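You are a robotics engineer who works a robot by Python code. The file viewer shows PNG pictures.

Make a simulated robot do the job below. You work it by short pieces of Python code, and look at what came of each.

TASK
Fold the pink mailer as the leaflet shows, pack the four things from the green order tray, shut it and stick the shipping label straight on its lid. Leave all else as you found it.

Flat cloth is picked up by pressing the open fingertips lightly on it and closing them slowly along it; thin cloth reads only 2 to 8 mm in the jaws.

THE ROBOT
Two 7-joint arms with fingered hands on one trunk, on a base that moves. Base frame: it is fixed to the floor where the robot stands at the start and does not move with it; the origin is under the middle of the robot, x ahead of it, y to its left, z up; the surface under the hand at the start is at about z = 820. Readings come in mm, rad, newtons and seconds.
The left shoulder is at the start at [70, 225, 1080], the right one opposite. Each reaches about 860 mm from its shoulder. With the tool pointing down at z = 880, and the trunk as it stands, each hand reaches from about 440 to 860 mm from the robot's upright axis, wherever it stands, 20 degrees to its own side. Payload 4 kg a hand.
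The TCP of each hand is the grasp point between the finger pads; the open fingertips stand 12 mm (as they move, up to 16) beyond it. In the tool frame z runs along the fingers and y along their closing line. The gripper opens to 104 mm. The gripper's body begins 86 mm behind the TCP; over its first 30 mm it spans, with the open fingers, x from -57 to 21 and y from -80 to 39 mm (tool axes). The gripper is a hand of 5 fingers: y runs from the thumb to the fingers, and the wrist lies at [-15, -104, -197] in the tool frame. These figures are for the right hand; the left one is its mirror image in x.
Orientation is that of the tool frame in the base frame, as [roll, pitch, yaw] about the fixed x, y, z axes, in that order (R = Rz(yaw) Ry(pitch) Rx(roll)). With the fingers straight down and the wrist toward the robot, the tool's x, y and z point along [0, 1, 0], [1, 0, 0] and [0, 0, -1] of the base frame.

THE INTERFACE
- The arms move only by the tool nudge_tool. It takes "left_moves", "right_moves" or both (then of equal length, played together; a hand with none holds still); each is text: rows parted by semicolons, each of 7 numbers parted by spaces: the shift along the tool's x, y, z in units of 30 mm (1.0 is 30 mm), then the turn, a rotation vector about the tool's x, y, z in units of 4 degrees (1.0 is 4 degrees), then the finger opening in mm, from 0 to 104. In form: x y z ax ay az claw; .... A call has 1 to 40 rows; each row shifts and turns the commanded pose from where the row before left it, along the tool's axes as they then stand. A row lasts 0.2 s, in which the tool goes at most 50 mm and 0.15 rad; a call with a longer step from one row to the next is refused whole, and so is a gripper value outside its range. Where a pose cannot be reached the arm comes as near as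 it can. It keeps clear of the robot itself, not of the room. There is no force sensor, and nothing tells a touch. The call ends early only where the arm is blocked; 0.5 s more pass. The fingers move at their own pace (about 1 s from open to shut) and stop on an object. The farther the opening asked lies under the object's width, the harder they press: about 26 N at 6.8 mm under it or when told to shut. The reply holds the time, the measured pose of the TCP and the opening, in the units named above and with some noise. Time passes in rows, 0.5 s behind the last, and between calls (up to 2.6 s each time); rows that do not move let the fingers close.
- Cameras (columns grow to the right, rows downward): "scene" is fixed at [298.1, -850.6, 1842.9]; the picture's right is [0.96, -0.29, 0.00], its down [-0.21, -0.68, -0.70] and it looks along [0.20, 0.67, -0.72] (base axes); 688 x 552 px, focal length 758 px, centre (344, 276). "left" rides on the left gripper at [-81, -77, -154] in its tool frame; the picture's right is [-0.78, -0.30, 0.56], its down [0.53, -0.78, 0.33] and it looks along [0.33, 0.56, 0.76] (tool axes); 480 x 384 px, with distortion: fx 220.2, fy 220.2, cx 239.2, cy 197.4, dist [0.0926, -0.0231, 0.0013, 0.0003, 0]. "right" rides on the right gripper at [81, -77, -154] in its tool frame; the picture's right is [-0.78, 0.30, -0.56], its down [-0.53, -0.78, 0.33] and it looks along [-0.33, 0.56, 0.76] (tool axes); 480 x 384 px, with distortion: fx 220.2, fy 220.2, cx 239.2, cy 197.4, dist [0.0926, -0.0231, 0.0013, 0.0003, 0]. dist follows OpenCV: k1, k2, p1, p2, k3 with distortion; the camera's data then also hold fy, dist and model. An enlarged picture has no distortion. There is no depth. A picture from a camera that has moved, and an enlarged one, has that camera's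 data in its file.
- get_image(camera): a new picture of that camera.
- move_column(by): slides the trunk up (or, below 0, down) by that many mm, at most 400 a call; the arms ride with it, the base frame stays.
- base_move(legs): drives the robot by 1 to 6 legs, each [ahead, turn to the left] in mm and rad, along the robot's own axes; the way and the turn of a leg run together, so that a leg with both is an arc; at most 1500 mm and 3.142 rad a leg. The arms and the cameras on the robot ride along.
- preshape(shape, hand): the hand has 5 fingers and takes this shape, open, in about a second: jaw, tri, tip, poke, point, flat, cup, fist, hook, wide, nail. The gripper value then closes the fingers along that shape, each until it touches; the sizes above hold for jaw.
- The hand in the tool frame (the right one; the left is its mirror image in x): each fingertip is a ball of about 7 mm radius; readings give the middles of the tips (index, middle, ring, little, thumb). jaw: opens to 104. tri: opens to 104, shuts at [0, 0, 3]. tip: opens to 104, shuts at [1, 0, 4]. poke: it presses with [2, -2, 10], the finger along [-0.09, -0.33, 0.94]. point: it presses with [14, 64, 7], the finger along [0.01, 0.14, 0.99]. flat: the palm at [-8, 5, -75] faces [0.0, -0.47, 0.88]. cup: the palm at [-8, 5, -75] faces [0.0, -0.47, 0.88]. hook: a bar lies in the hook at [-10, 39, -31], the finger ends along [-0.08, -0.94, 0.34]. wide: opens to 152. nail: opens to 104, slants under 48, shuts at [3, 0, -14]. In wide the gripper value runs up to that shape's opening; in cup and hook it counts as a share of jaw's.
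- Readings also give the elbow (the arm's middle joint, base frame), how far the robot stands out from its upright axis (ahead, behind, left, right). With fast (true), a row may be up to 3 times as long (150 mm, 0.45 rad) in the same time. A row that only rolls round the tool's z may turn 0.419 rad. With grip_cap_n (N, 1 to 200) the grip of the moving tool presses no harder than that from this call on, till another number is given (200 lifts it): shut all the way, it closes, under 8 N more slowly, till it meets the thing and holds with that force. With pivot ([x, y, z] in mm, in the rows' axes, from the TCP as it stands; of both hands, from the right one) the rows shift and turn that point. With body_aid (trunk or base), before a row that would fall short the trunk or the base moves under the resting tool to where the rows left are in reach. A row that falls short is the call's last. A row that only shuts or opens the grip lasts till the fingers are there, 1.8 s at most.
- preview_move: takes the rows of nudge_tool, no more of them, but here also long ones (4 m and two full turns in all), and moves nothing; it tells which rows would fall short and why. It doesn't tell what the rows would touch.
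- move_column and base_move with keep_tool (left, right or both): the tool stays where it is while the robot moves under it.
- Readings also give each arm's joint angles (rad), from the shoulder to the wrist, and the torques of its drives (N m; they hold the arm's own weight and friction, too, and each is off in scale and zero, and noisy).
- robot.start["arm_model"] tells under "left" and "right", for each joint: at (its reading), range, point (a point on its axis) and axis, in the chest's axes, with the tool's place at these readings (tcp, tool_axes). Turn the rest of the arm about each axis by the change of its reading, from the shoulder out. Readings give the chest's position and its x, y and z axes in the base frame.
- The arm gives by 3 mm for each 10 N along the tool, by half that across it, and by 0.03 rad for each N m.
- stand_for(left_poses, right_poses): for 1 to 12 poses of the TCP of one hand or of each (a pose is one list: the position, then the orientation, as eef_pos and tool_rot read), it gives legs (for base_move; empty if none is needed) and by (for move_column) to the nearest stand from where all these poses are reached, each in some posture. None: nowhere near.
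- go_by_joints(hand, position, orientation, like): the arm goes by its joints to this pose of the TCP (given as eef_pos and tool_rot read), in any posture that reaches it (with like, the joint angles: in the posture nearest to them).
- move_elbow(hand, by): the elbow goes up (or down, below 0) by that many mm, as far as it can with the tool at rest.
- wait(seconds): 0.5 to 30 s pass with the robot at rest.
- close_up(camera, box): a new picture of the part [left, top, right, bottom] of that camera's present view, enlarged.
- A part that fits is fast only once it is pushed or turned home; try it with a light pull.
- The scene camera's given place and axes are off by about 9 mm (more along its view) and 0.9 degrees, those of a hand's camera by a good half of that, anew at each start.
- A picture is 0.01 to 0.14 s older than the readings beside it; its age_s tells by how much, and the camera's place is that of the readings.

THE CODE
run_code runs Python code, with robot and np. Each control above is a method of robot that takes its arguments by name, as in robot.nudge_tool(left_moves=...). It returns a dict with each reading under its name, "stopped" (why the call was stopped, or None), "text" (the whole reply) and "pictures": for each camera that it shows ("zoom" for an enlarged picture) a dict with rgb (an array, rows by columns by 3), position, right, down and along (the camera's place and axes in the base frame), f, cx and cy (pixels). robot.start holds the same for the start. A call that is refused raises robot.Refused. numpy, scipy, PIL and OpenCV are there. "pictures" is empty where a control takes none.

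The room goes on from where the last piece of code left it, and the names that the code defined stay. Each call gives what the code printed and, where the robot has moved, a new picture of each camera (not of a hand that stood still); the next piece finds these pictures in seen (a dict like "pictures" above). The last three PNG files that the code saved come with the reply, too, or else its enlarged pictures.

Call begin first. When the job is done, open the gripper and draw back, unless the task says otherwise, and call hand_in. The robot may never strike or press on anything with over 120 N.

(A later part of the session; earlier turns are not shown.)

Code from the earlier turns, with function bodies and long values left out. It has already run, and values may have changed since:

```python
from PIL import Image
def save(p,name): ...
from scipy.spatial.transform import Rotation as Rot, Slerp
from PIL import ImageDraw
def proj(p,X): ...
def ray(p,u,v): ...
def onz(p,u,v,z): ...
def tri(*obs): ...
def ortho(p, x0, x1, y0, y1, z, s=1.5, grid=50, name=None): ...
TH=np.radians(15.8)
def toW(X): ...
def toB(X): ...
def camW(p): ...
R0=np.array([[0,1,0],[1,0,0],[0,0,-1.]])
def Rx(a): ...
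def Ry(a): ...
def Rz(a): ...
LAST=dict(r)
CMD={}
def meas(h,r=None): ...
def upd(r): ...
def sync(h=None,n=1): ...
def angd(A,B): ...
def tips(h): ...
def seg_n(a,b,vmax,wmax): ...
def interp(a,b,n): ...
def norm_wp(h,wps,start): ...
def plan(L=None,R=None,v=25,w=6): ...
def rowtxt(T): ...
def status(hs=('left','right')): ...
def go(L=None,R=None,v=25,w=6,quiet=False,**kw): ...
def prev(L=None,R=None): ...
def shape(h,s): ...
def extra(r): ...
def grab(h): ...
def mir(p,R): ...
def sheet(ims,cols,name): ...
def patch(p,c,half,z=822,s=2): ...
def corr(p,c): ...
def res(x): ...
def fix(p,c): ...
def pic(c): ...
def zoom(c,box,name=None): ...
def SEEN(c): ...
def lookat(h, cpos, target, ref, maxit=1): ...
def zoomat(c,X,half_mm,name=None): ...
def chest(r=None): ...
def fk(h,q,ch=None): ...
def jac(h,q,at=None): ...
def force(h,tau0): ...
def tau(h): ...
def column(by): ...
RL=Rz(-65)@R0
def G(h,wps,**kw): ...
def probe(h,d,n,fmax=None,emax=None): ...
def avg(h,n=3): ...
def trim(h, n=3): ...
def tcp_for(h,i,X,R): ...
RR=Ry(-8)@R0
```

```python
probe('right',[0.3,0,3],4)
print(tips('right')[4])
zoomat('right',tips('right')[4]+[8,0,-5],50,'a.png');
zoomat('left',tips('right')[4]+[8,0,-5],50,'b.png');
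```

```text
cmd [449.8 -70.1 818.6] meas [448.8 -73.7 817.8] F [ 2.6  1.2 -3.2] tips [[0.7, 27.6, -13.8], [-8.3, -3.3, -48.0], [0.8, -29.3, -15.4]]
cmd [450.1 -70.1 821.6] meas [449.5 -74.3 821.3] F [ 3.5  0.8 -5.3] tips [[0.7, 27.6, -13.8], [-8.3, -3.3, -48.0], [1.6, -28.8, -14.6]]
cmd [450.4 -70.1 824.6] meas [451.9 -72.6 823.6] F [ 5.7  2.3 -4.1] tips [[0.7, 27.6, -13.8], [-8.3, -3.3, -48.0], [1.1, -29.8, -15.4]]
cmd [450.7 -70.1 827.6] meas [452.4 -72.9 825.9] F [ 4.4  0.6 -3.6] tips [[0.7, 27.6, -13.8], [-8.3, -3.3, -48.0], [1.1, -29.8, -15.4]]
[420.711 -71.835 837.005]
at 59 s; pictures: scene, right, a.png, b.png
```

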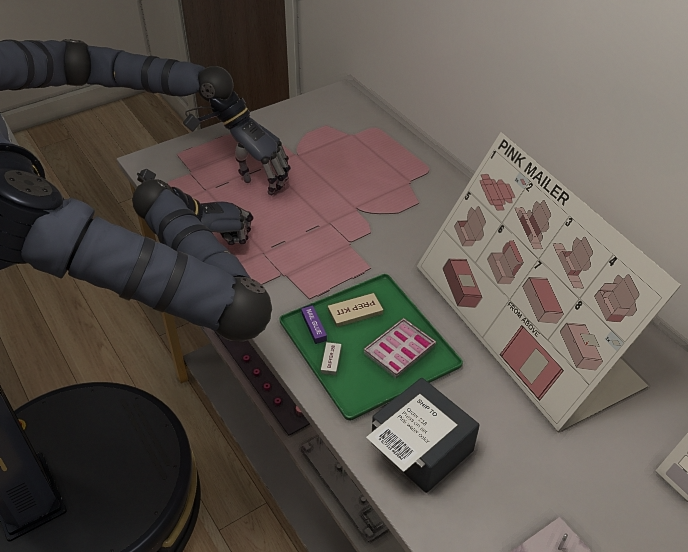

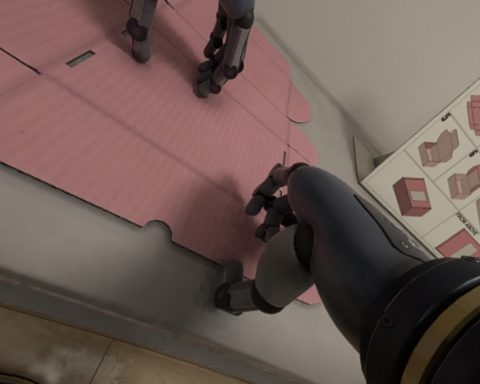

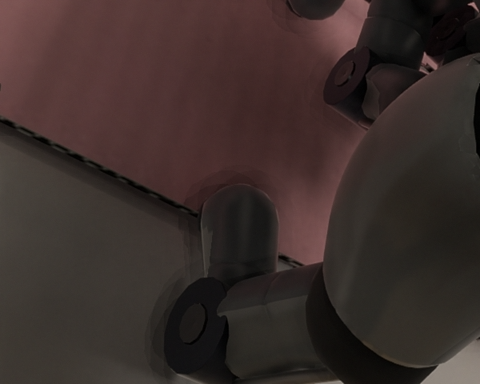

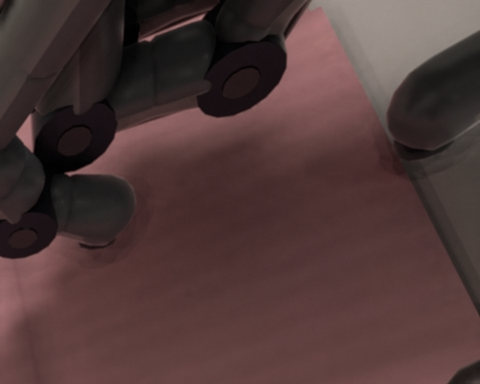

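```python
go(R=[(CMD['right'][0]+[-8,0,30],)],L=[(CMD['left'][0]+[0,0,20],)])
RL=Rz(-75)@R0@Rx(0.8)
go(L=[([585,-5,850],RL,84)])
print(tips('left'))
pl=pic('left');pr=pic('right')
sheet([ortho(p,370,750,-300,300,823,s=1.5) for p in(pl,pr)],1,'a.png')
```

```text
left pos [589.1  57.9 850.2] err [-0.9  2.9  0.2] ang 0.2 open 50.5 jaw q [ 1.07  0.56 -1.23  1.53  1.33 -0.99 -0.3 ]
right pos [441.7 -73.4 855.4] err [-1.  -3.3 -2.2] ang 0.2 open 43.7 nail q [ 1.    0.62 -1.57  2.33  0.22 -1.71  1.61]
left pos [583.2  -2.5 851.9] err [-1.8  2.5  1.9] ang 0.3 open 85.4 jaw q [ 1.12  0.4  -1.27  1.42  1.4  -1.03 -0.43]
[[590.096 -51.575 847.348]
 [606.724 -47.177 847.095]
 [622.292 -43.02  851.647]
 [637.622 -37.886 864.41 ]
 [570.433  45.638 850.177]]
at 61 s; pictures: scene, right, left, a.png
```

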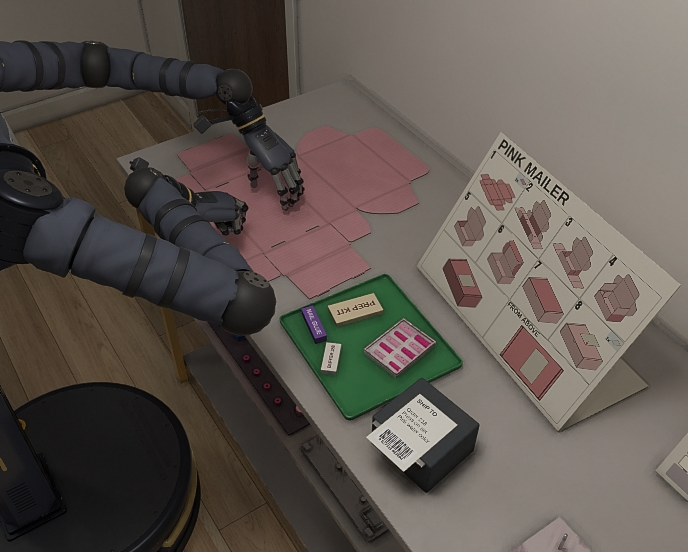

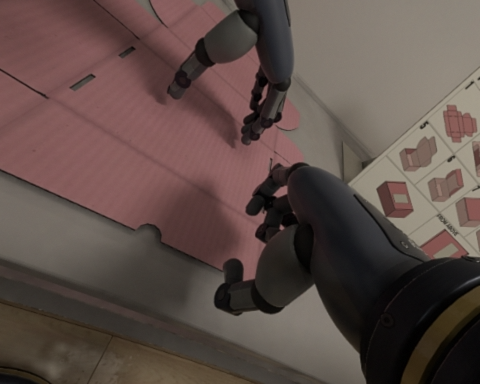

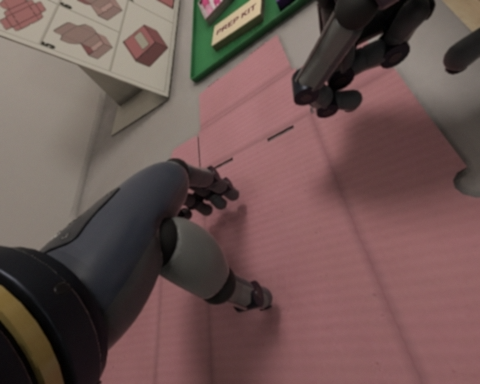

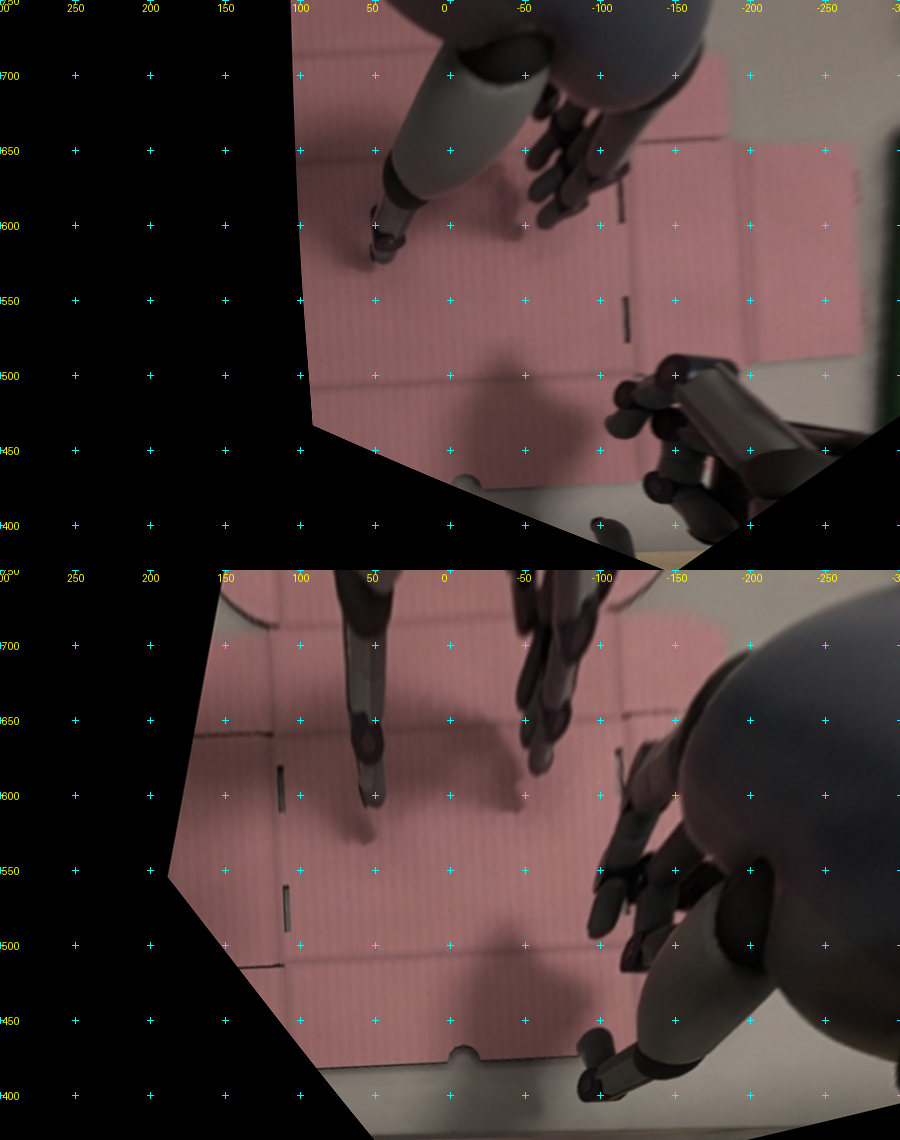

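```python
RL=Rz(-75)@R0@Rx(-1.0)
go(L=[([585,-15,840],RL,84)],quiet=True)
probe('left',[0,0,-2],8,fmax=12)
print(tips('left'))
RR=Ry(-14)@R0
go(R=[(tcp_for('right',4,[413,-36,845],RR),RR),(tcp_for('right',4,[413,-36,833],RR),RR)])
probe('right',[0,0,-1.2],6,fmax=2.5,emax=2)
print(tips('right')[4])
probe('right',[2,0,0],7,fmax=6)
print(tips('right')[4])
zoomat('left',tips('right')[4]+[8,0,-5],30,'a.png');
go(R=[(CMD['right'][0]+[0.5,0,4],),(CMD['right'][0]+[1.2,0,8],),(CMD['right'][0]+[2.2,0,12],)])
print(tips('right')[4])
zoomat('left',tips('right')[4]+[8,0,-5],30,'b.png');
```

```text
cmd [585. -15. 838.] meas [584.  -12.9 839.4] F [-0.1  0.3 -0.2] tips [[-6.1, 49.2, 4.0], [11.1, 49.3, 4.2], [0.3, -49.8, 2.3]]
cmd [585. -15. 836.] meas [583.1 -14.3 837.9] F [-1.3  0.9  2.1] tips [[-6.1, 49.2, 4.0], [11.1, 49.3, 4.2], [0.3, -49.8, 2.3]]
cmd [585. -15. 834.] meas [584.7 -15.2 835.3] F [-0.3  0.5  1.1] tips [[-6.1, 49.2, 4.0], [11.1, 49.3, 4.2], [0.3, -49.8, 2.3]]
cmd [585. -15. 832.] meas [584.5 -14.2 834.5] F [-1.2  0.6  2.6] tips [[-6.1, 49.2, 4.0], [11.1, 49.3, 4.2], [0.3, -49.8, 2.3]]
cmd [585. -15. 830.] meas [584.7 -14.6 834.2] F [0.1 0.2 5.1] tips [[-6.1, 49.2, 4.0], [11.0, 47.4, 4.0], [0.0, -50.7, 3.2]]
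cmd [585. -15. 828.] meas [584.4 -15.1 833.9] F [-2.   1.4  9.4] tips [[-6.1, 49.2, 4.0], [10.6, 48.3, 4.0], [0.0, -50.7, 3.2]]
cmd [585. -15. 826.] meas [584.2 -15.  834. ] F [-1.3  1.1 12.5] tips [[-6.1, 49.2, 4.0], [10.6, 48.3, 4.0], [0.0, -50.7, 3.2]]
[[591.199 -64.119 830.639]
 [607.085 -58.889 830.71 ]
 [623.332 -55.466 835.206]
 [639.177 -51.902 850.198]
 [570.999  33.909 830.111]]
right pos [445.8 -40.8 826. ] err [ 0.1 -3.7  0.7] ang 0.2 open 43.7 nail q [ 0.94  0.51 -1.67  2.22  0.   -1.72  1.67]
cmd [445.6 -37.1 824.1] meas [445.7 -41.2 825.6] F [ 0.4 -0.2  1.1] tips [[0.7, 27.6, -13.8], [-8.3, -3.3, -48.0], [1.1, -29.8, -15.4]]
cmd [445.6 -37.1 822.9] meas [443.9 -40.7 822. ] F [ 1.  -1.7  0.8] tips [[0.7, 27.6, -13.8], [-8.3, -3.3, -48.0], [1.1, -29.8, -15.4]]
cmd [445.6 -37.1 821.7] meas [443.5 -41.  821.6] F [1.  0.2 0.5] tips [[0.7, 27.6, -13.8], [-8.3, -3.3, -48.0], [1.1, -29.8, -15.4]]
cmd [445.6 -37.1 820.5] meas [445.4 -39.3 820.9] F [ 0.2 -1.5  1.2] tips [[0.7, 27.6, -13.8], [-8.3, -3.3, -48.0], [1.1, -29.8, -15.4]]
cmd [445.6 -37.1 819.3] meas [445.2 -39.5 820.7] F [-0.1 -0.5  3.4] tips [[0.7, 27.6, -13.8], [-8.3, -3.3, -48.0], [1.1, -29.8, -15.4]]
[412.573 -38.385 828.524]
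cmd [447.6 -37.1 819.3] meas [447.2 -41.4 820.5] F [-1.1 -0.9  0.7] tips [[0.7, 27.6, -13.8], [-8.3, -3.3, -48.0], [1.3, -29.1, -14.7]]
cmd [449.6 -37.1 819.3] meas [449.2 -39.3 821.2] F [-1.6 -0.8  0.7] tips [[0.7, 27.6, -13.8], [-8.3, -3.3, -48.0], [1.3, -29.1, -14.7]]
cmd [451.6 -37.1 819.3] meas [448.8 -40.6 821. ] F [-3.7 -0.9  0.3] tips [[0.7, 27.6, -13.8], [-8.3, -3.3, -48.0], [1.3, -29.1, -14.7]]
cmd [453.6 -37.1 819.3] meas [448.9 -40.3 820. ] F [-6.5 -0.9  1.9] tips [[0.7, 27.6, -13.8], [-8.3, -3.3, -48.0], [1.3, -29.1, -14.7]]
[417.177 -39.193 827.536]
right pos [455.7 -40.2 830. ] err [-0.2 -3.1 -1.3] ang 0.1 open 43.1 nail q [ 0.95  0.51 -1.65  2.21  0.02 -1.7   1.65]
[424.384 -38.829 838.224]
at 75 s; pictures: scene, right, left, a.png, b.png
```

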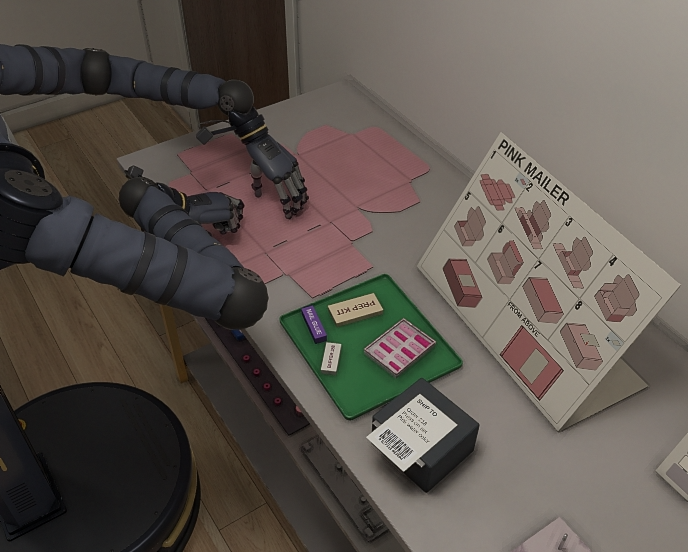

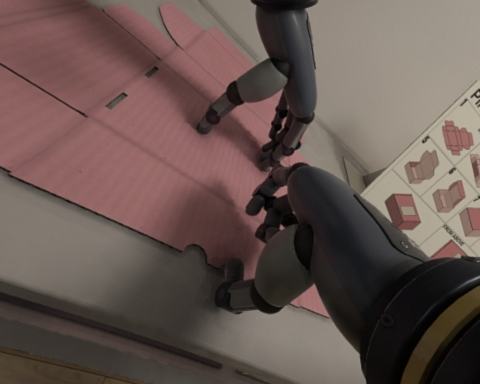

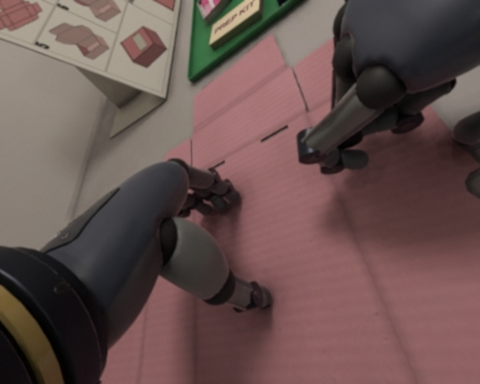

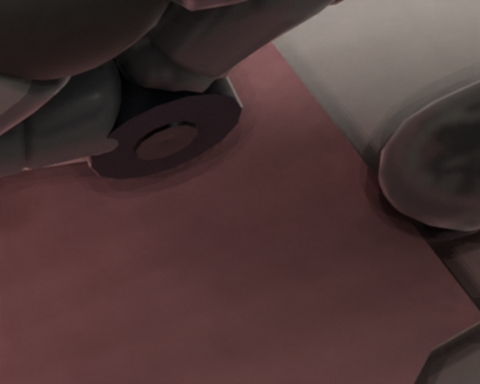

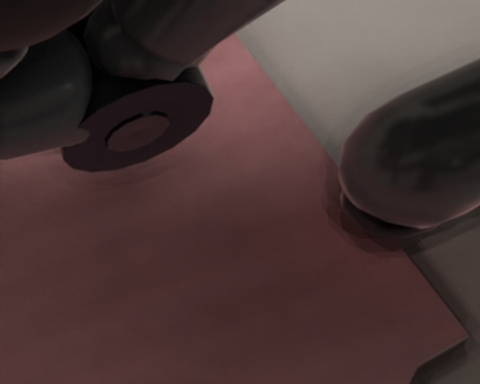

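```python
go(R=[([450,-120,920],)],L=[(CMD['left'][0]+[0,0,30],)])
def resync(hs=('left','right'),n=2):
    acc={h:[] for h in hs}
    for i in range(n):
        upd(robot.wait(seconds=0.5))
        for h in hs: acc[h].append(meas(h))
    for h in hs: CMD[h]=(np.mean([a[0] for a in acc[h]],0),Rot.from_matrix([a[1] for a in acc[h]]).mean().as_matrix())
def drive(legs,**kw):
    r=upd(robot.base_move(legs=legs,**kw));print(extra(r),r['stopped'],toW(r['robot x, y, heading'][:2]+[0])[:2],np.degrees(r['robot x, y, heading'][2]-TH));resync()
drive([[-130,0]])
go(L=[([585,-10,860],RL,84),([585,-10,840],)])
probe('left',[0,0,-2],8,fmax=5)
p=CMD['left'][0]
go(L=[(p+[-110,0,0],Rz(-3)@RL)],v=8)
pl=pic('left');pr=pic('right')
sheet([ortho(p,270,650,-300,300,823,s=1.5) for p in(pl,pr)],1,'a.png')
```

```text
left pos [584.  -14.2 857.9] err [-1.   0.8  1.9] ang 0.2 open 84.1 jaw q [ 1.11  0.39 -1.25  1.42  1.39 -1.01 -0.43]
right pos [ 449.5 -124.   919. ] err [-0.5 -4.  -1. ] ang 0.2 open 43.8 nail q [ 1.09  0.82 -1.5   2.5   0.26 -1.7   1.56]
[] None [-104.359   -2.328] 0.586592940741543
left pos [584.2  -8.9 839.3] err [-0.8  1.1 -0.7] ang 0.3 open 84.1 jaw q [ 1.25 -0.04 -1.09  0.39  1.59 -1.09 -1.11]
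cmd [585. -10. 838.] meas [584.8  -8.9 838.5] F [-0.5 -0.1 -0.2] tips [[-6.1, 48.5, 4.1], [10.3, 48.9, 3.8], [0.1, -49.9, 3.4]]
cmd [585. -10. 836.] meas [583.4  -8.6 835. ] F [-0.5  0.3 -0.1] tips [[-6.1, 48.5, 4.1], [10.3, 48.9, 3.8], [0.1, -49.9, 3.4]]
cmd [585. -10. 834.] meas [583.5  -8.7 834.5] F [-0.3  0.2  0.1] tips [[-6.1, 48.5, 4.1], [10.3, 48.9, 3.8], [0.1, -49.9, 3.4]]
cmd [585. -10. 832.] meas [584.2  -9.  834.4] F [0.1 0.6 2.2] tips [[-6.1, 48.5, 4.1], [10.3, 48.9, 3.8], [-0.8, -51.2, 3.0]]
cmd [585. -10. 830.] meas [584.2  -9.4 834.2] F [-0.6  0.3  4.3] tips [[-6.1, 48.5, 4.1], [10.3, 48.9, 3.8], [0.5, -50.5, 1.8]]
cmd [585. -10. 828.] meas [584.3 -10.6 833.2] F [0.2 1.7 7.7] tips [[-6.1, 48.5, 4.1], [11.0, 47.7, 4.3], [-0.4, -51.8, 2.8]]
left pos [476.7 -10.2 835.1] err [ 1.7 -0.2  7.1] ang 0.8 open 86.2 jaw q [ 1.18  0.35 -1.4   1.26  1.57 -0.92 -0.62]
at 88 s; pictures: scene, right, left, a.png
```

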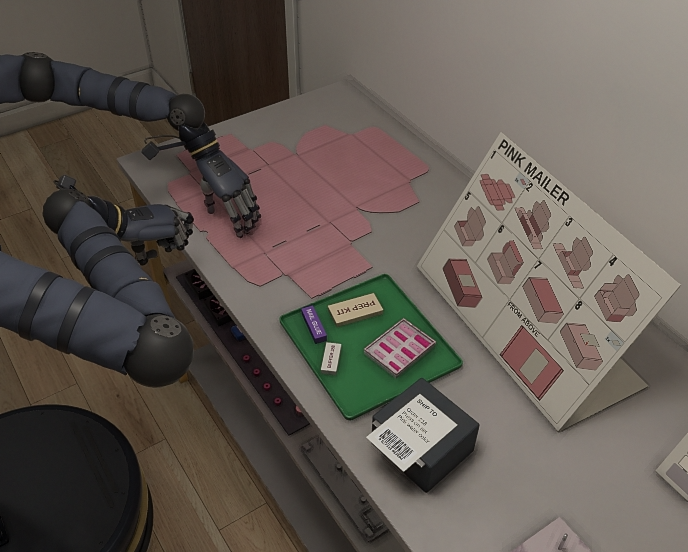

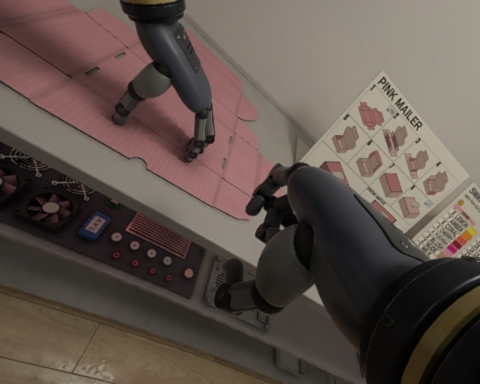

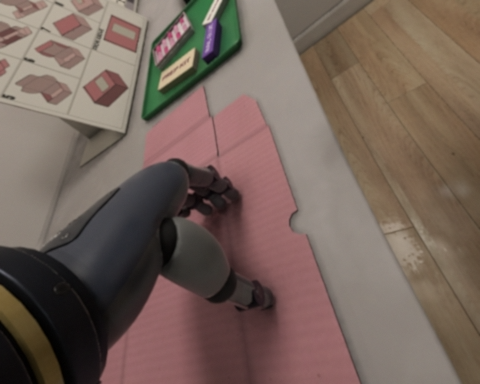

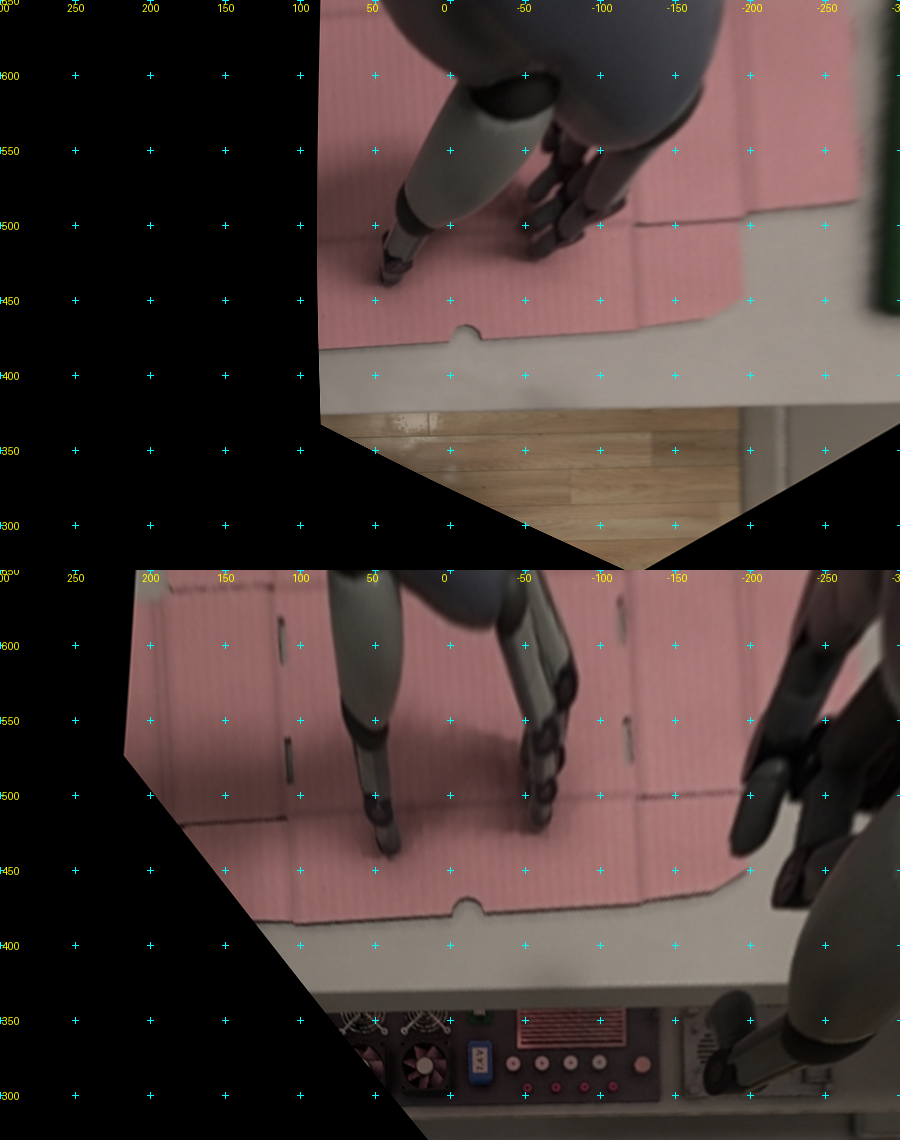

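```python
go(L=[(CMD['left'][0]+[0,0,60],),([560,200,920],R0)],R=[([450,-180,940],R0),([580,-200,920],)])
shape('left','poke');shape('right','poke')
print(LAST['text'])
```

```text
left pos [558.9 200.  920.7] err [-1.1  0.   0.7] ang 0.1 open 83.8 jaw q [ 1.33  0.68 -1.38  1.5   0.9  -1.15  0.89]
right pos [ 580.8 -199.3  919.5] err [ 0.8  0.7 -0.5] ang 0.2 open 43.8 nail q [ 1.31  0.66 -1.33  1.42  0.9  -1.14  0.83]
left poke 0.1 [[-1.2, 5.5, 4.6], [8.9, -3.3, -42.0], [25.1, -7.1, -50.0], [38.8, -8.9, -55.4], [-10.1, -0.1, -40.1]] []
right poke 0.0 [[1.9, 6.0, 5.1], [-9.2, -2.1, -46.3], [-25.0, -7.7, -52.1], [-38.0, -8.7, -57.2], [9.7, 2.4, -38.8]] []
clock: 95.4
left_eef_pos: [428.1, 540.4, 920.8]
left_tool_rot: [3.14, 0.002, 1.849]
left_opening: 0.1
left_shape: poke
left_fingertips: [[-2.1, 1.3, 3.1], [8.9, -4.4, -46.5], [24.6, -6.8, -55.8], [37.3, -7.8, -62.4], [-6.7, -2.3, -40.9]]
left_joint angles: [1.33, 0.684, -1.384, 1.506, 0.894, -1.15, 0.894]
left_joint torques: [18.75, 1.54, 6.96, 0.97, -0.52, 0.4, 0.0]
left_elbow: [40.4, 662.9, 1112.8]
right_eef_pos: [557.0, 163.7, 919.4]
right_tool_rot: [-3.139, 0.002, 1.847]
right_opening: 0.0
right_shape: poke
right_fingertips: [[1.9, 6.0, 5.1], [-9.2, -2.1, -46.3], [-25.0, -7.7, -52.1], [-38.0, -8.7, -57.2], [9.7, 2.4, -38.8]]
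right_joint angles: [1.306, 0.663, -1.335, 1.421, 0.894, -1.145, 0.833]
right_joint torques: [18.91, 1.17, 7.23, 2.0, -0.4, 0.59, 0.0]
right_elbow: [282.4, -132.3, 1108.4]
trunk travel left (down, up): [-672.0, 268.0]
robot x, y, heading: [-155.5, 166.6, 0.286]
stands out: [726.0, 270.0, 492.0, 488.0]
chest position: [-155.6, 167.7, 1175.0]
chest axes: [[0.9589, 0.2839, -0.0001], [-0.2839, 0.9589, 0.0], [0.0001, 0.0, 1.0]]
at 95 s; pictures: scene, right, left
```

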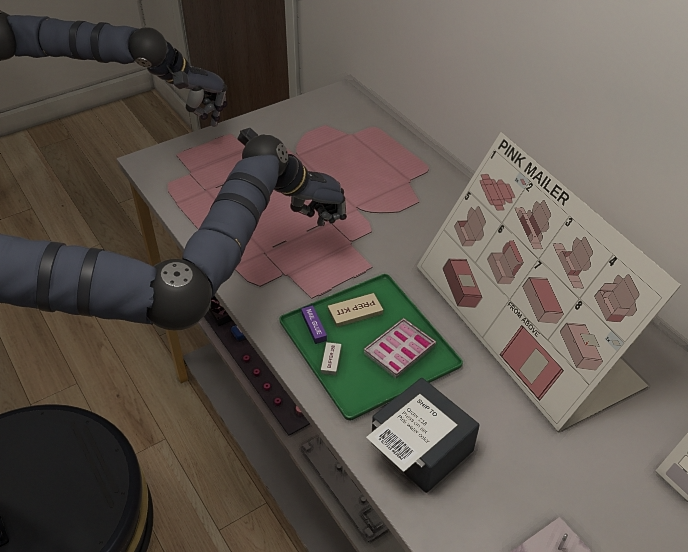

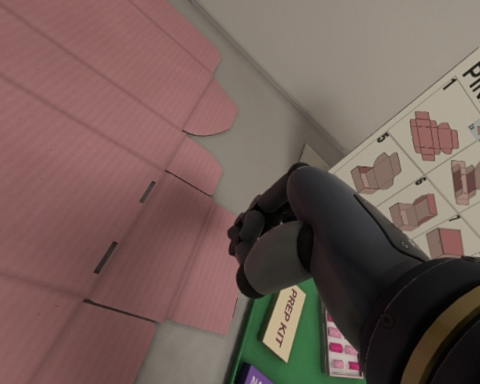

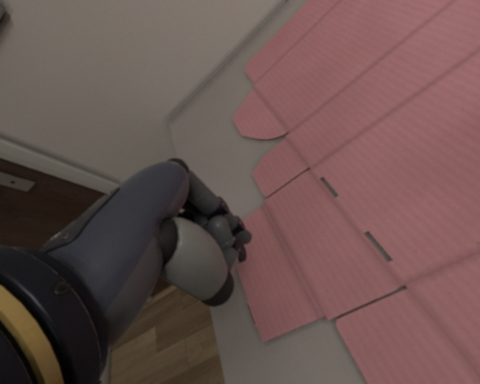

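```python
RP=Ry(-15)@R0
go(L=[([620,228,880],RP)],R=[([660,-228,880],RP)]);print(LAST['left_fingertips'],LAST['right_fingertips'])
print(prev(L=[(tcp_for('left',0,[645,230,828],RP),)],R=[(tcp_for('right',0,[673,-226,828],RP),)]))
go(L=[(tcp_for('left',0,[645,230,850],RP),),(tcp_for('left',0,[645,230,834],RP),)],R=[(tcp_for('right',0,[673,-226,850],RP),),(tcp_for('right',0,[673,-226,834],RP),)])
probe('left',[0,0,-1.2],8,fmax=2.5,emax=2);print(tips('left')[0])
probe('right',[0,0,-1.2],8,fmax=2.5,emax=2);print(tips('right')[0])
```

```text
left pos [620.7 226.6 877.7] err [ 0.7 -1.4 -2.3] ang 0.1 open 0.1 poke q [ 1.2   0.67 -1.39  1.36  0.56 -0.81  1.  ]
right pos [ 660.4 -228.8  878.6] err [ 0.4 -0.8 -1.4] ang 0.2 open 0.0 poke q [ 1.19  0.59 -1.32  1.17  0.62 -0.76  0.87]
[[-2.1, 1.3, 3.1], [8.9, -4.4, -46.5], [24.6, -6.8, -55.8], [37.3, -7.8, -62.4], [-6.7, -2.3, -40.9]] [[2.7, 0.6, 3.1], [-8.9, -3.8, -47.1], [-25.5, -6.4, -54.5], [-37.5, -8.7, -62.1], [5.6, -2.6, -41.5]]
every row is in reach
left fingertips at the last pose, as now bent (base frame): [[502.0, 593.0, 828.0], [481.0, 600.0, 875.0], [472.0, 614.0, 883.0], [466.0, 625.0, 888.0], [488.0, 585.0, 869.0]]
right fingertips at the last pose, as now bent (base frame): [[652.0, 164.0, 828.0], [639.0, 148.0, 875.0], [639.0, 132.0, 882.0], [639.0, 119.0, 888.0], [637.0, 163.0, 869.0]]
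left pos [644.5 231.6 837. ] err [ 1.6 -0.5  0.3] ang 0.2 open 0.1 poke q [ 1.17  0.58 -1.43  1.15  0.56 -0.68  0.98]
right pos [ 669.8 -228.4  836.1] err [-1.8  0.3 -0.7] ang 0.1 open 0.0 poke q [ 1.14  0.52 -1.32  1.02  0.6  -0.66  0.85]
cmd [642.9 232.1 835.5] meas [642.8 231.  835.1] F [-0.6  0.   0. ] tips [[-2.1, 1.3, 3.1], [8.9, -4.4, -46.5], [-6.7, -2.3, -40.9]]
cmd [642.9 232.1 834.3] meas [642.8 231.5 834.3] F [-0.7 -0.1  0.2] tips [[-2.1, 1.3, 3.1], [8.9, -4.4, -46.5], [-6.7, -2.3, -40.9]]
cmd [642.9 232.1 833.1] meas [642.9 231.4 834.4] F [-2.7  0.3  0.9] tips [[-2.1, 1.3, 3.1], [8.9, -4.4, -46.5], [-6.7, -2.3, -40.9]]
cmd [642.9 232.1 831.9] meas [642.4 231.7 832.4] F [-4.7  0.8  2.3] tips [[-2.1, 1.3, 3.1], [8.9, -4.4, -46.5], [-6.7, -2.3, -40.9]]
cmd [642.9 232.1 830.7] meas [643.  232.2 830.4] F [-5.5  1.   3.3] tips [[-2.1, 1.3, 3.1], [8.9, -4.4, -46.5], [-6.7, -2.3, -40.9]]
[645.101 230.124 827.746]
cmd [ 671.6 -228.7  835.6] meas [ 671.4 -228.8  835.8] F [-1.4  0.1  0.9] tips [[2.7, 0.6, 3.1], [-8.9, -3.8, -47.1], [5.6, -2.6, -41.5]]
cmd [ 671.6 -228.7  834.4] meas [ 670.2 -227.6  833.3] F [ 1.9  0.6 -0.6] tips [[2.7, 0.6, 3.1], [-8.9, -3.8, -47.1], [5.6, -2.6, -41.5]]
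cmd [ 671.6 -228.7  833.2] meas [ 670.3 -226.8  832.6] F [0.3 0.4 0.2] tips [[2.7, 0.6, 3.1], [-8.9, -3.8, -47.1], [5.6, -2.6, -41.5]]
cmd [ 671.6 -228.7  832. ] meas [ 672.4 -227.   831. ] F [-3.2 -0.5  2.3] tips [[2.7, 0.6, 3.1], [-8.9, -3.8, -47.1], [5.6, -2.6, -41.5]]
cmd [ 671.6 -228.7  830.8] meas [ 670.4 -227.3  829.6] F [ 0.3 -0.  -0.1] tips [[2.7, 0.6, 3.1], [-8.9, -3.8, -47.1], [5.6, -2.6, -41.5]]
cmd [ 671.6 -228.7  829.6] meas [ 670.7 -227.3  829.4] F [-2.8 -0.6  3.6] tips [[2.7, 0.6, 3.1], [-8.9, -3.8, -47.1], [5.6, -2.6, -41.5]]
[ 672.063 -224.549  826.566]
at 104 s; pictures: scene, right, left
```

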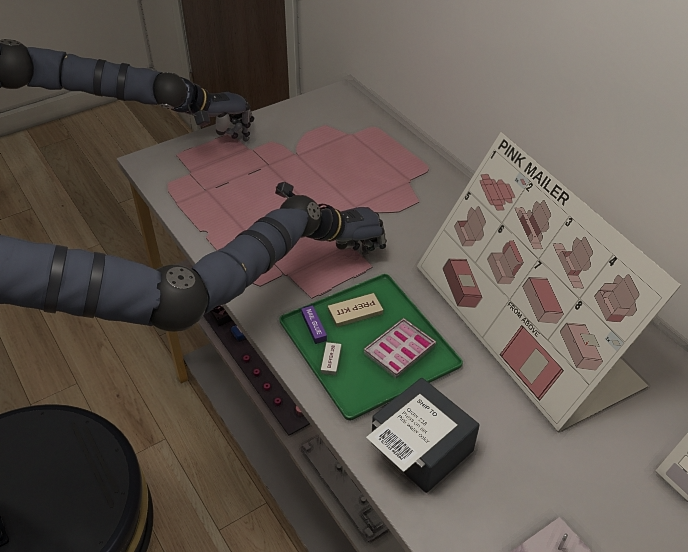

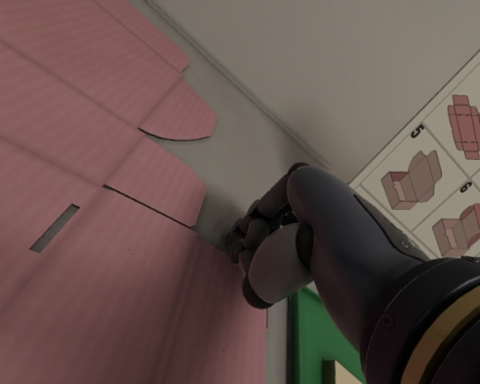

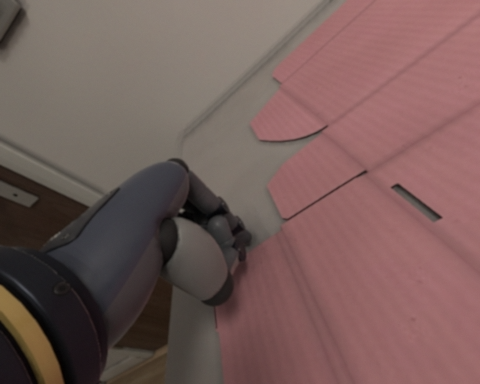

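```python
go(L=[(CMD['left'][0]+[-45,0,-0.8],)],R=[(CMD['right'][0]+[-60,0,0],)],v=8)
print(tips('left')[0],tips('right')[0])
pl=pic('left');pr=pic('right')
sheet([ortho(p,370,750,-300,300,823,s=1.5) for p in(pl,pr)],1,'a.png')
```

```text
left pos [598.4 232.4 829.7] err [ 0.5  0.3 -0.2] ang 0.2 open 0.1 poke q [ 1.1   0.7  -1.39  1.39  0.44 -0.77  1.1 ]
right pos [ 611.6 -228.   829.7] err [0.  0.7 0.1] ang 0.2 open 0.0 poke q [ 1.06  0.68 -1.31  1.35  0.45 -0.78  1.03]
[597.834 230.388 826.441] [ 613.602 -225.104  827.018]
at 106 s; pictures: scene, right, left, a.png
```

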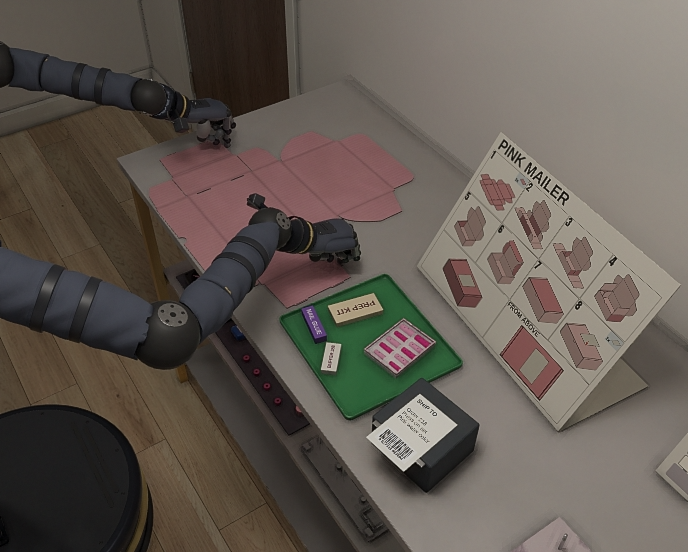

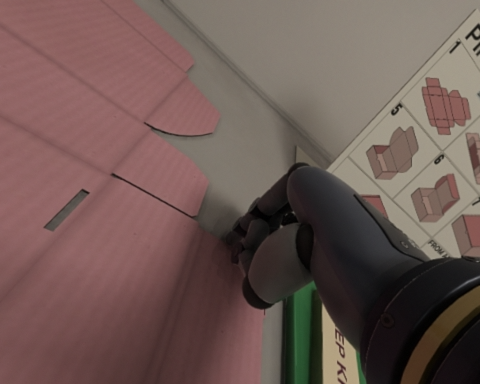

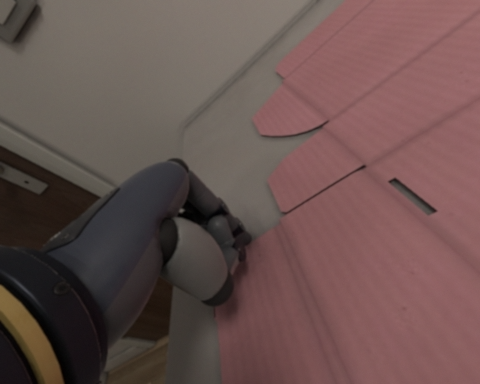

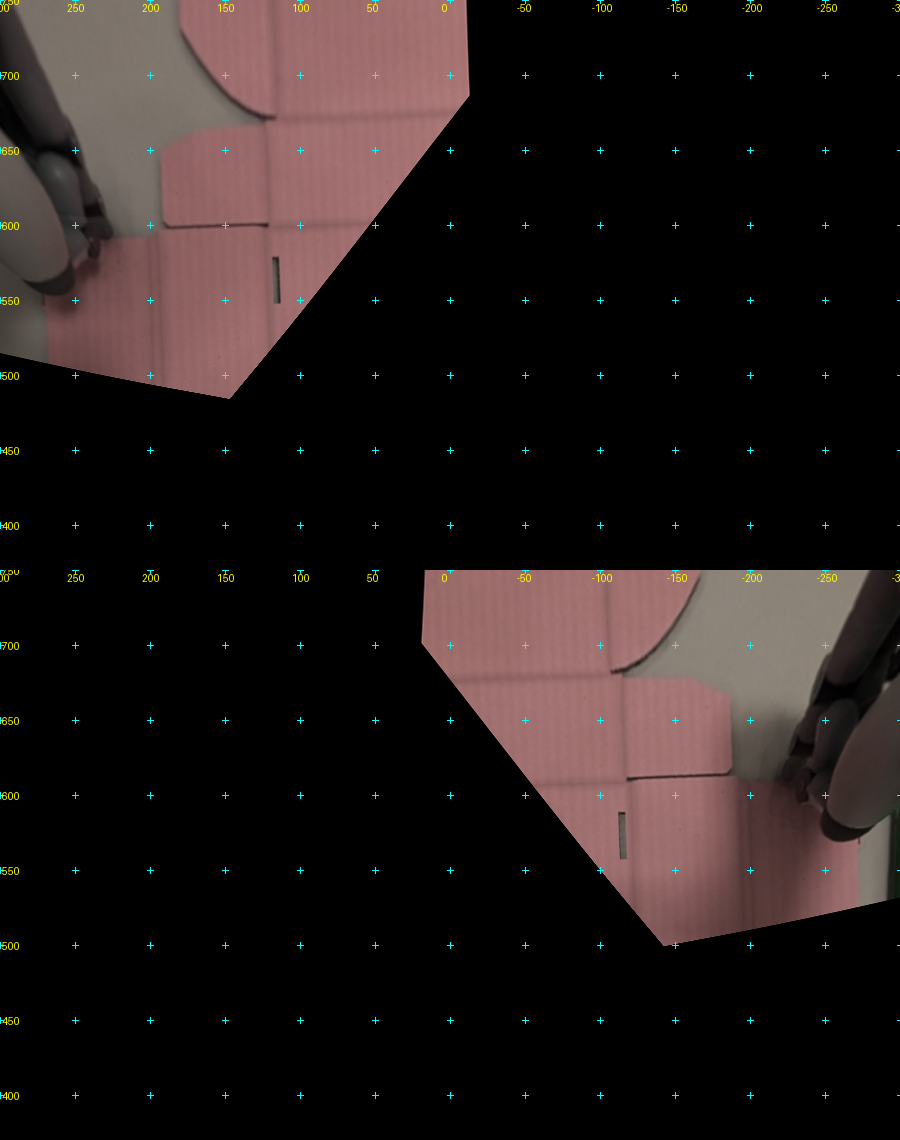

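```python
go(L=[(CMD['left'][0]+[-105,0,0],)],R=[(CMD['right'][0]+[-114,0,0],)],v=8)
print(tips('left')[0],tips('right')[0])
go(L=[(CMD['left'][0]+[8,0,30],),([440,170,980],Rz(-20)@R0)],R=[(CMD['right'][0]+[8,0,30],),([440,-170,980],Rz(20)@R0)])
pl=pic('left');pr=pic('right')
sheet([ortho(p,240,650,-300,300,823,s=1.5) for p in(pl,pr)],1,'a.png')
```

```text
left pos [490.1 232.6 830.3] err [-2.9  0.5  0.4] ang 0.2 open 0.1 poke q [ 0.97  0.92 -1.39  1.85  0.26 -0.94  1.3 ]
right pos [ 498.1 -229.1  829.3] err [ 0.5 -0.4 -0.3] ang 0.2 open 0.0 poke q [ 0.92  0.92 -1.32  1.83  0.26 -0.96  1.27]
[491.453 230.893 827.467] [ 497.333 -226.542  826.916]
left pos [439.3 170.1 979.3] err [-0.7  0.1 -0.7] ang 0.1 open 0.1 poke q [ 1.37  0.91 -1.33  1.99  1.06 -1.2   0.75]
right pos [ 439.4 -169.5  982.8] err [-0.6  0.5  2.8] ang 0.4 open 0.0 poke q [ 1.3   0.93 -1.24  2.01  1.05 -1.25  0.73]
at 112 s; pictures: scene, right, left, a.png
```

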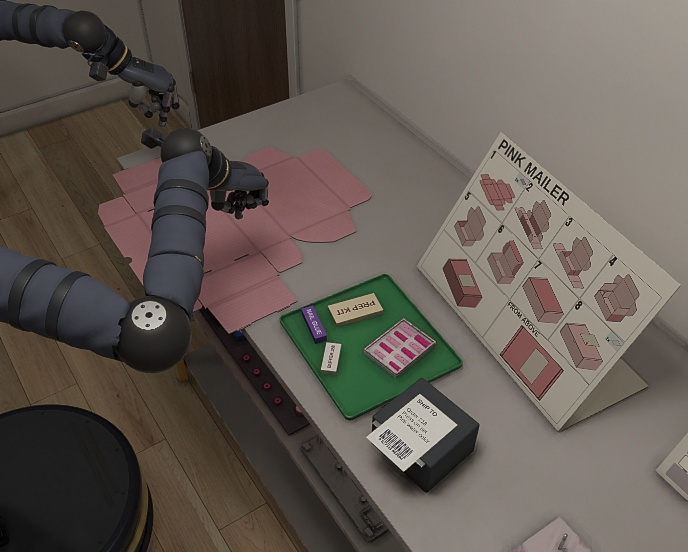

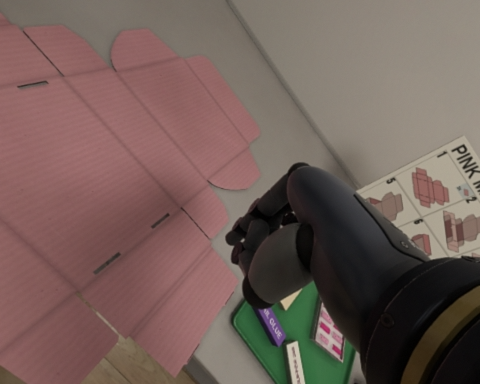

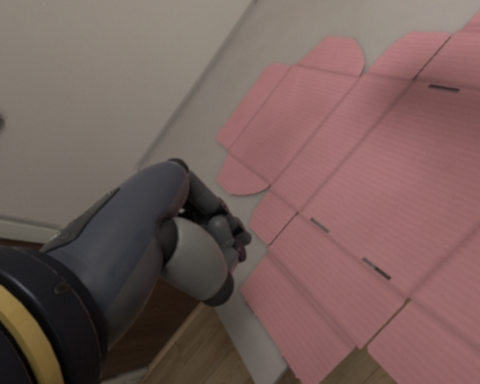

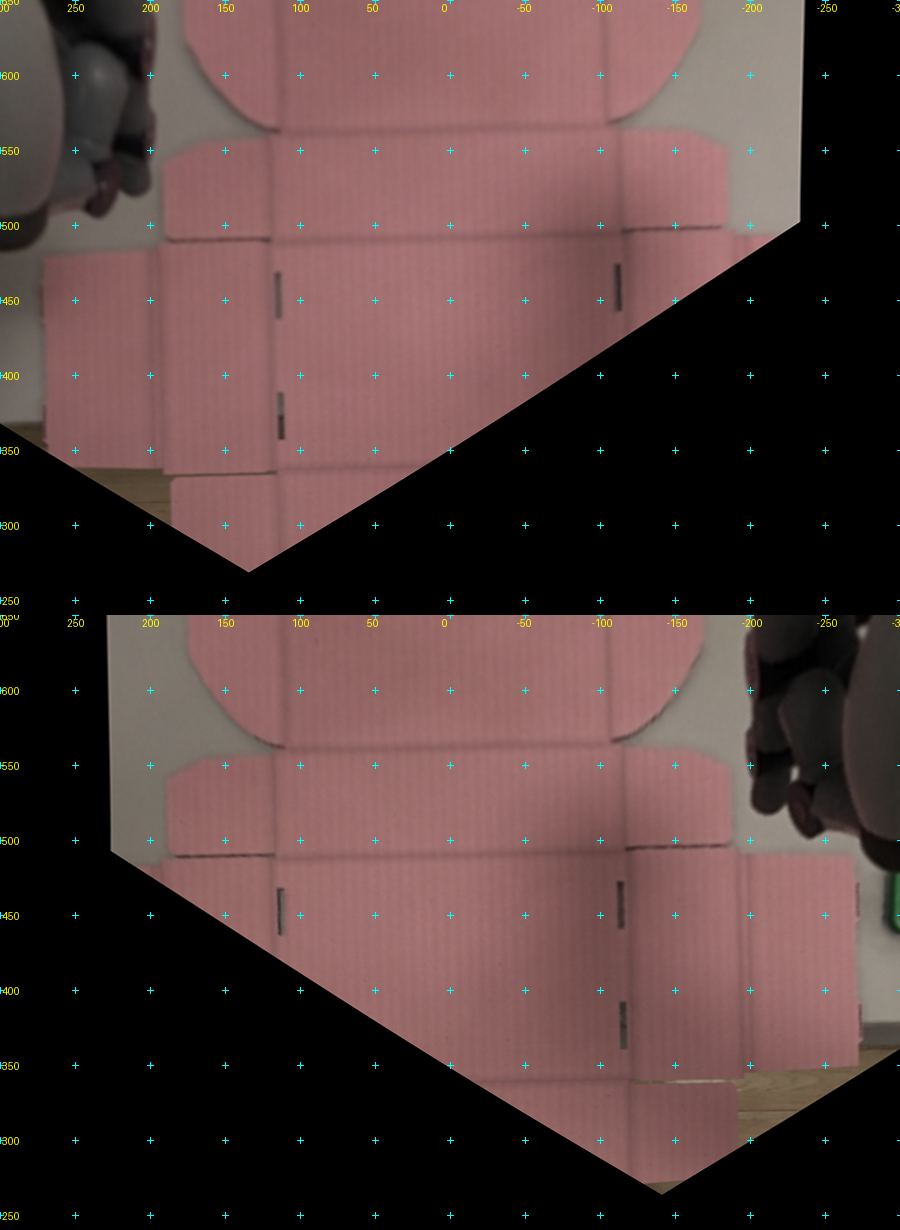

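```python
def T4(R=np.eye(3),t=(0,0,0)):
    T=np.eye(4);T[:3,:3]=R;T[:3,3]=t;return T
def hingeT(p,a,ang):
    R=Rot.from_rotvec(np.array(a,float)*np.radians(ang)).as_matrix();p=np.array([p[0],p[1],0.]);return T4(R,p-R@p)
PAN={'base':(None,None,None,[(-76,-120),(76,-120),(76,120),(-76,120)]),
 'F':('base',(-76,0),(0,1,0),[(-76,-116),(-148,-116),(-148,-9),(-139,0),(-148,9),(-148,116),(-76,116)]),
 'B':('base',(76,0),(0,-1,0),[(76,-116),(148,-116),(148,116),(76,116)]),
 'lid':('B',(148,0),(0,-1,0),[(148,-108),(296,-108),(296,108),(148,108)]),
 'tuck':('lid',(296,0),(0,-1,0),[(296,-104),(350,-104),(360,-100),(364,-90),(364,90),(360,100),(350,104),(296,104)])}
for n,s in(('L',1),('R',-1)):
    m=lambda P:[(x,y*s) for x,y in P]
    PAN['eF'+n]=('F',(0,116*s),(s,0,0),m([(-79,116),(-79,189),(-132,189),(-144,166),(-146,116)]))
    PAN['eB'+n]=('B',(0,116*s),(s,0,0),m([(79,116),(79,189),(131,189),(143,166),(146,116)]))
    PAN['d'+n]=('lid',(0,108*s),(s,0,0),m([(149,108),(153,123),(162,137),(185,158),(212,172),(266,172),(289,108)]))
    PAN['S'+n]=('base',(0,120*s),(s,0,0),m([(-78,120),(-78,192),(78,192),(78,120)]))
    PAN['t'+n]=('S'+n,(0,192*s),(s,0,0),m([(-75,192),(-75,199),(75,199),(75,192)]))
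    PAN['I'+n]=('t'+n,(0,199*s),(s,0,0),m([(-75,199),(-70.5,269),(70.5,269),(75,199)]))
ST={k:0. for k in PAN if k!='base'};ST.update(u=415.4,v=-0.3,yaw=1.1,z=821.6,roll=0.,pitch=0.)
def frames(S=None):
    S=S or ST
    T={'base':T4(Rz(S['yaw'])@Ry(S['pitch'])@Rx(S['roll']),(S['u'],S['v'],S['z']))}
    for k,(par,p,a,_) in PAN.items():
        if par: T[k]=T[par]@hingeT(p,a,S[k])
    return T
def pt(k,x,y,z=0,**kw):
    S=dict(ST);S.update(kw);return (frames(S)[k]@np.array([x,y,z,1.]))[:3]
def RB(): return Rz(ST['yaw'])
def overlay(p,S=None,sc=1,only=None):
    T=frames(S);I=Image.fromarray(p['rgb']).resize((int(p['rgb'].shape[1]*sc),int(p['rgb'].shape[0]*sc)),Image.BICUBIC);D=ImageDraw.Draw(I)
    for k,(_,_,_,poly) in PAN.items():
        if only and k not in only: continue
        P=np.array([(x,y,0,1.) for x,y in poly+poly[:1]])@T[k].T
        for a,b in zip(P[:-1,:3],P[1:,:3]):
            q=(proj(p,np.linspace(a,b,max(2,int(np.linalg.norm(b-a)/3))))+.5)*sc
            for u,v in q:
                if u>0: D.point((u,v),fill=(0,255,255))
    return np.array(I)
shape('left','jaw');shape('right','nail')
RL=Rz(-75)@R0@Rx(-1.0)
RR=RB()@Ry(-35)@R0
go(L=[([450,55,880],RL,56),([450,55,840],)],R=[([380,-120,950],Ry(-15)@R0,46),([300,-60,880],RR)])
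probe('left',[0,0,-2],7,fmax=10)
print(tips('left'));print(LAST['right_fingertips'])
pr=pic('right');Image.fromarray(overlay(pr,sc=2)).save('a.png')
```

```text
left jaw 95.0 [[-6.2, 53.6, 3.6], [11.6, 53.0, 4.4], [27.0, 54.7, 0.8], [44.6, 49.0, -14.8], [-1.5, -57.4, 1.8]] []
right nail 93.0 [[1.2, 54.4, 4.1], [-8.9, -3.8, -47.1], [-25.5, -6.4, -54.5], [-36.0, -7.8, -61.7], [-0.3, -56.8, 2.5]] []
left pos [449.2  55.  838.3] err [-0.8  0.  -1.7] ang 0.2 open 57.1 jaw q [ 1.17  0.58 -1.4   1.49  1.56 -0.89 -0.54]
right pos [299.6 -60.6 881.2] err [-0.4 -0.6  1.2] ang 0.3 open 44.5 nail q [ 0.87  0.55 -1.81  2.38 -0.53 -1.88  1.62]
cmd [450.  55. 838.] meas [450.2  55.  836.8] F [ 0.7 -0.4 -0.6] tips [[-6.2, 34.3, 4.3], [10.7, 36.1, 4.1], [-0.3, -36.3, 2.2]]
cmd [450.  55. 836.] meas [450.3  53.8 835.2] F [ 0.7 -0.4 -0.6] tips [[-6.2, 34.3, 4.3], [10.7, 36.1, 4.1], [-0.3, -36.3, 2.2]]
cmd [450.  55. 834.] meas [450.5  53.6 835. ] F [-0.2  0.5  3.8] tips [[-6.2, 34.3, 4.3], [10.7, 36.1, 4.1], [-0.3, -36.3, 2.2]]
cmd [450.  55. 832.] meas [450.7  54.2 834.3] F [-0.2  0.4  5.2] tips [[-6.2, 34.3, 4.3], [10.7, 36.1, 4.1], [0.6, -36.3, 1.5]]
cmd [450.  55. 830.] meas [450.4  54.1 834.6] F [0.3 0.7 7.9] tips [[-6.2, 34.3, 4.3], [10.7, 36.1, 4.1], [1.0, -37.0, 3.5]]
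cmd [450.  55. 828.] meas [449.9  52.  835.1] F [-1.1  2.4 12.7] tips [[-6.2, 34.3, 4.3], [10.7, 36.1, 4.1], [-0.7, -37.1, 3.0]]
[[452.909  17.253 831.145]
 [469.689  19.948 831.415]
 [485.516  24.192 835.865]
 [501.024  28.009 847.117]
 [439.496  87.607 831.705]]
[[0.8, 30.3, -14.4], [-8.9, -3.8, -47.1], [-25.6, -6.8, -56.3], [-36.7, -8.0, -61.6], [0.9, -29.8, -13.8]]
at 120 s; pictures: scene, right, left, a.png
```

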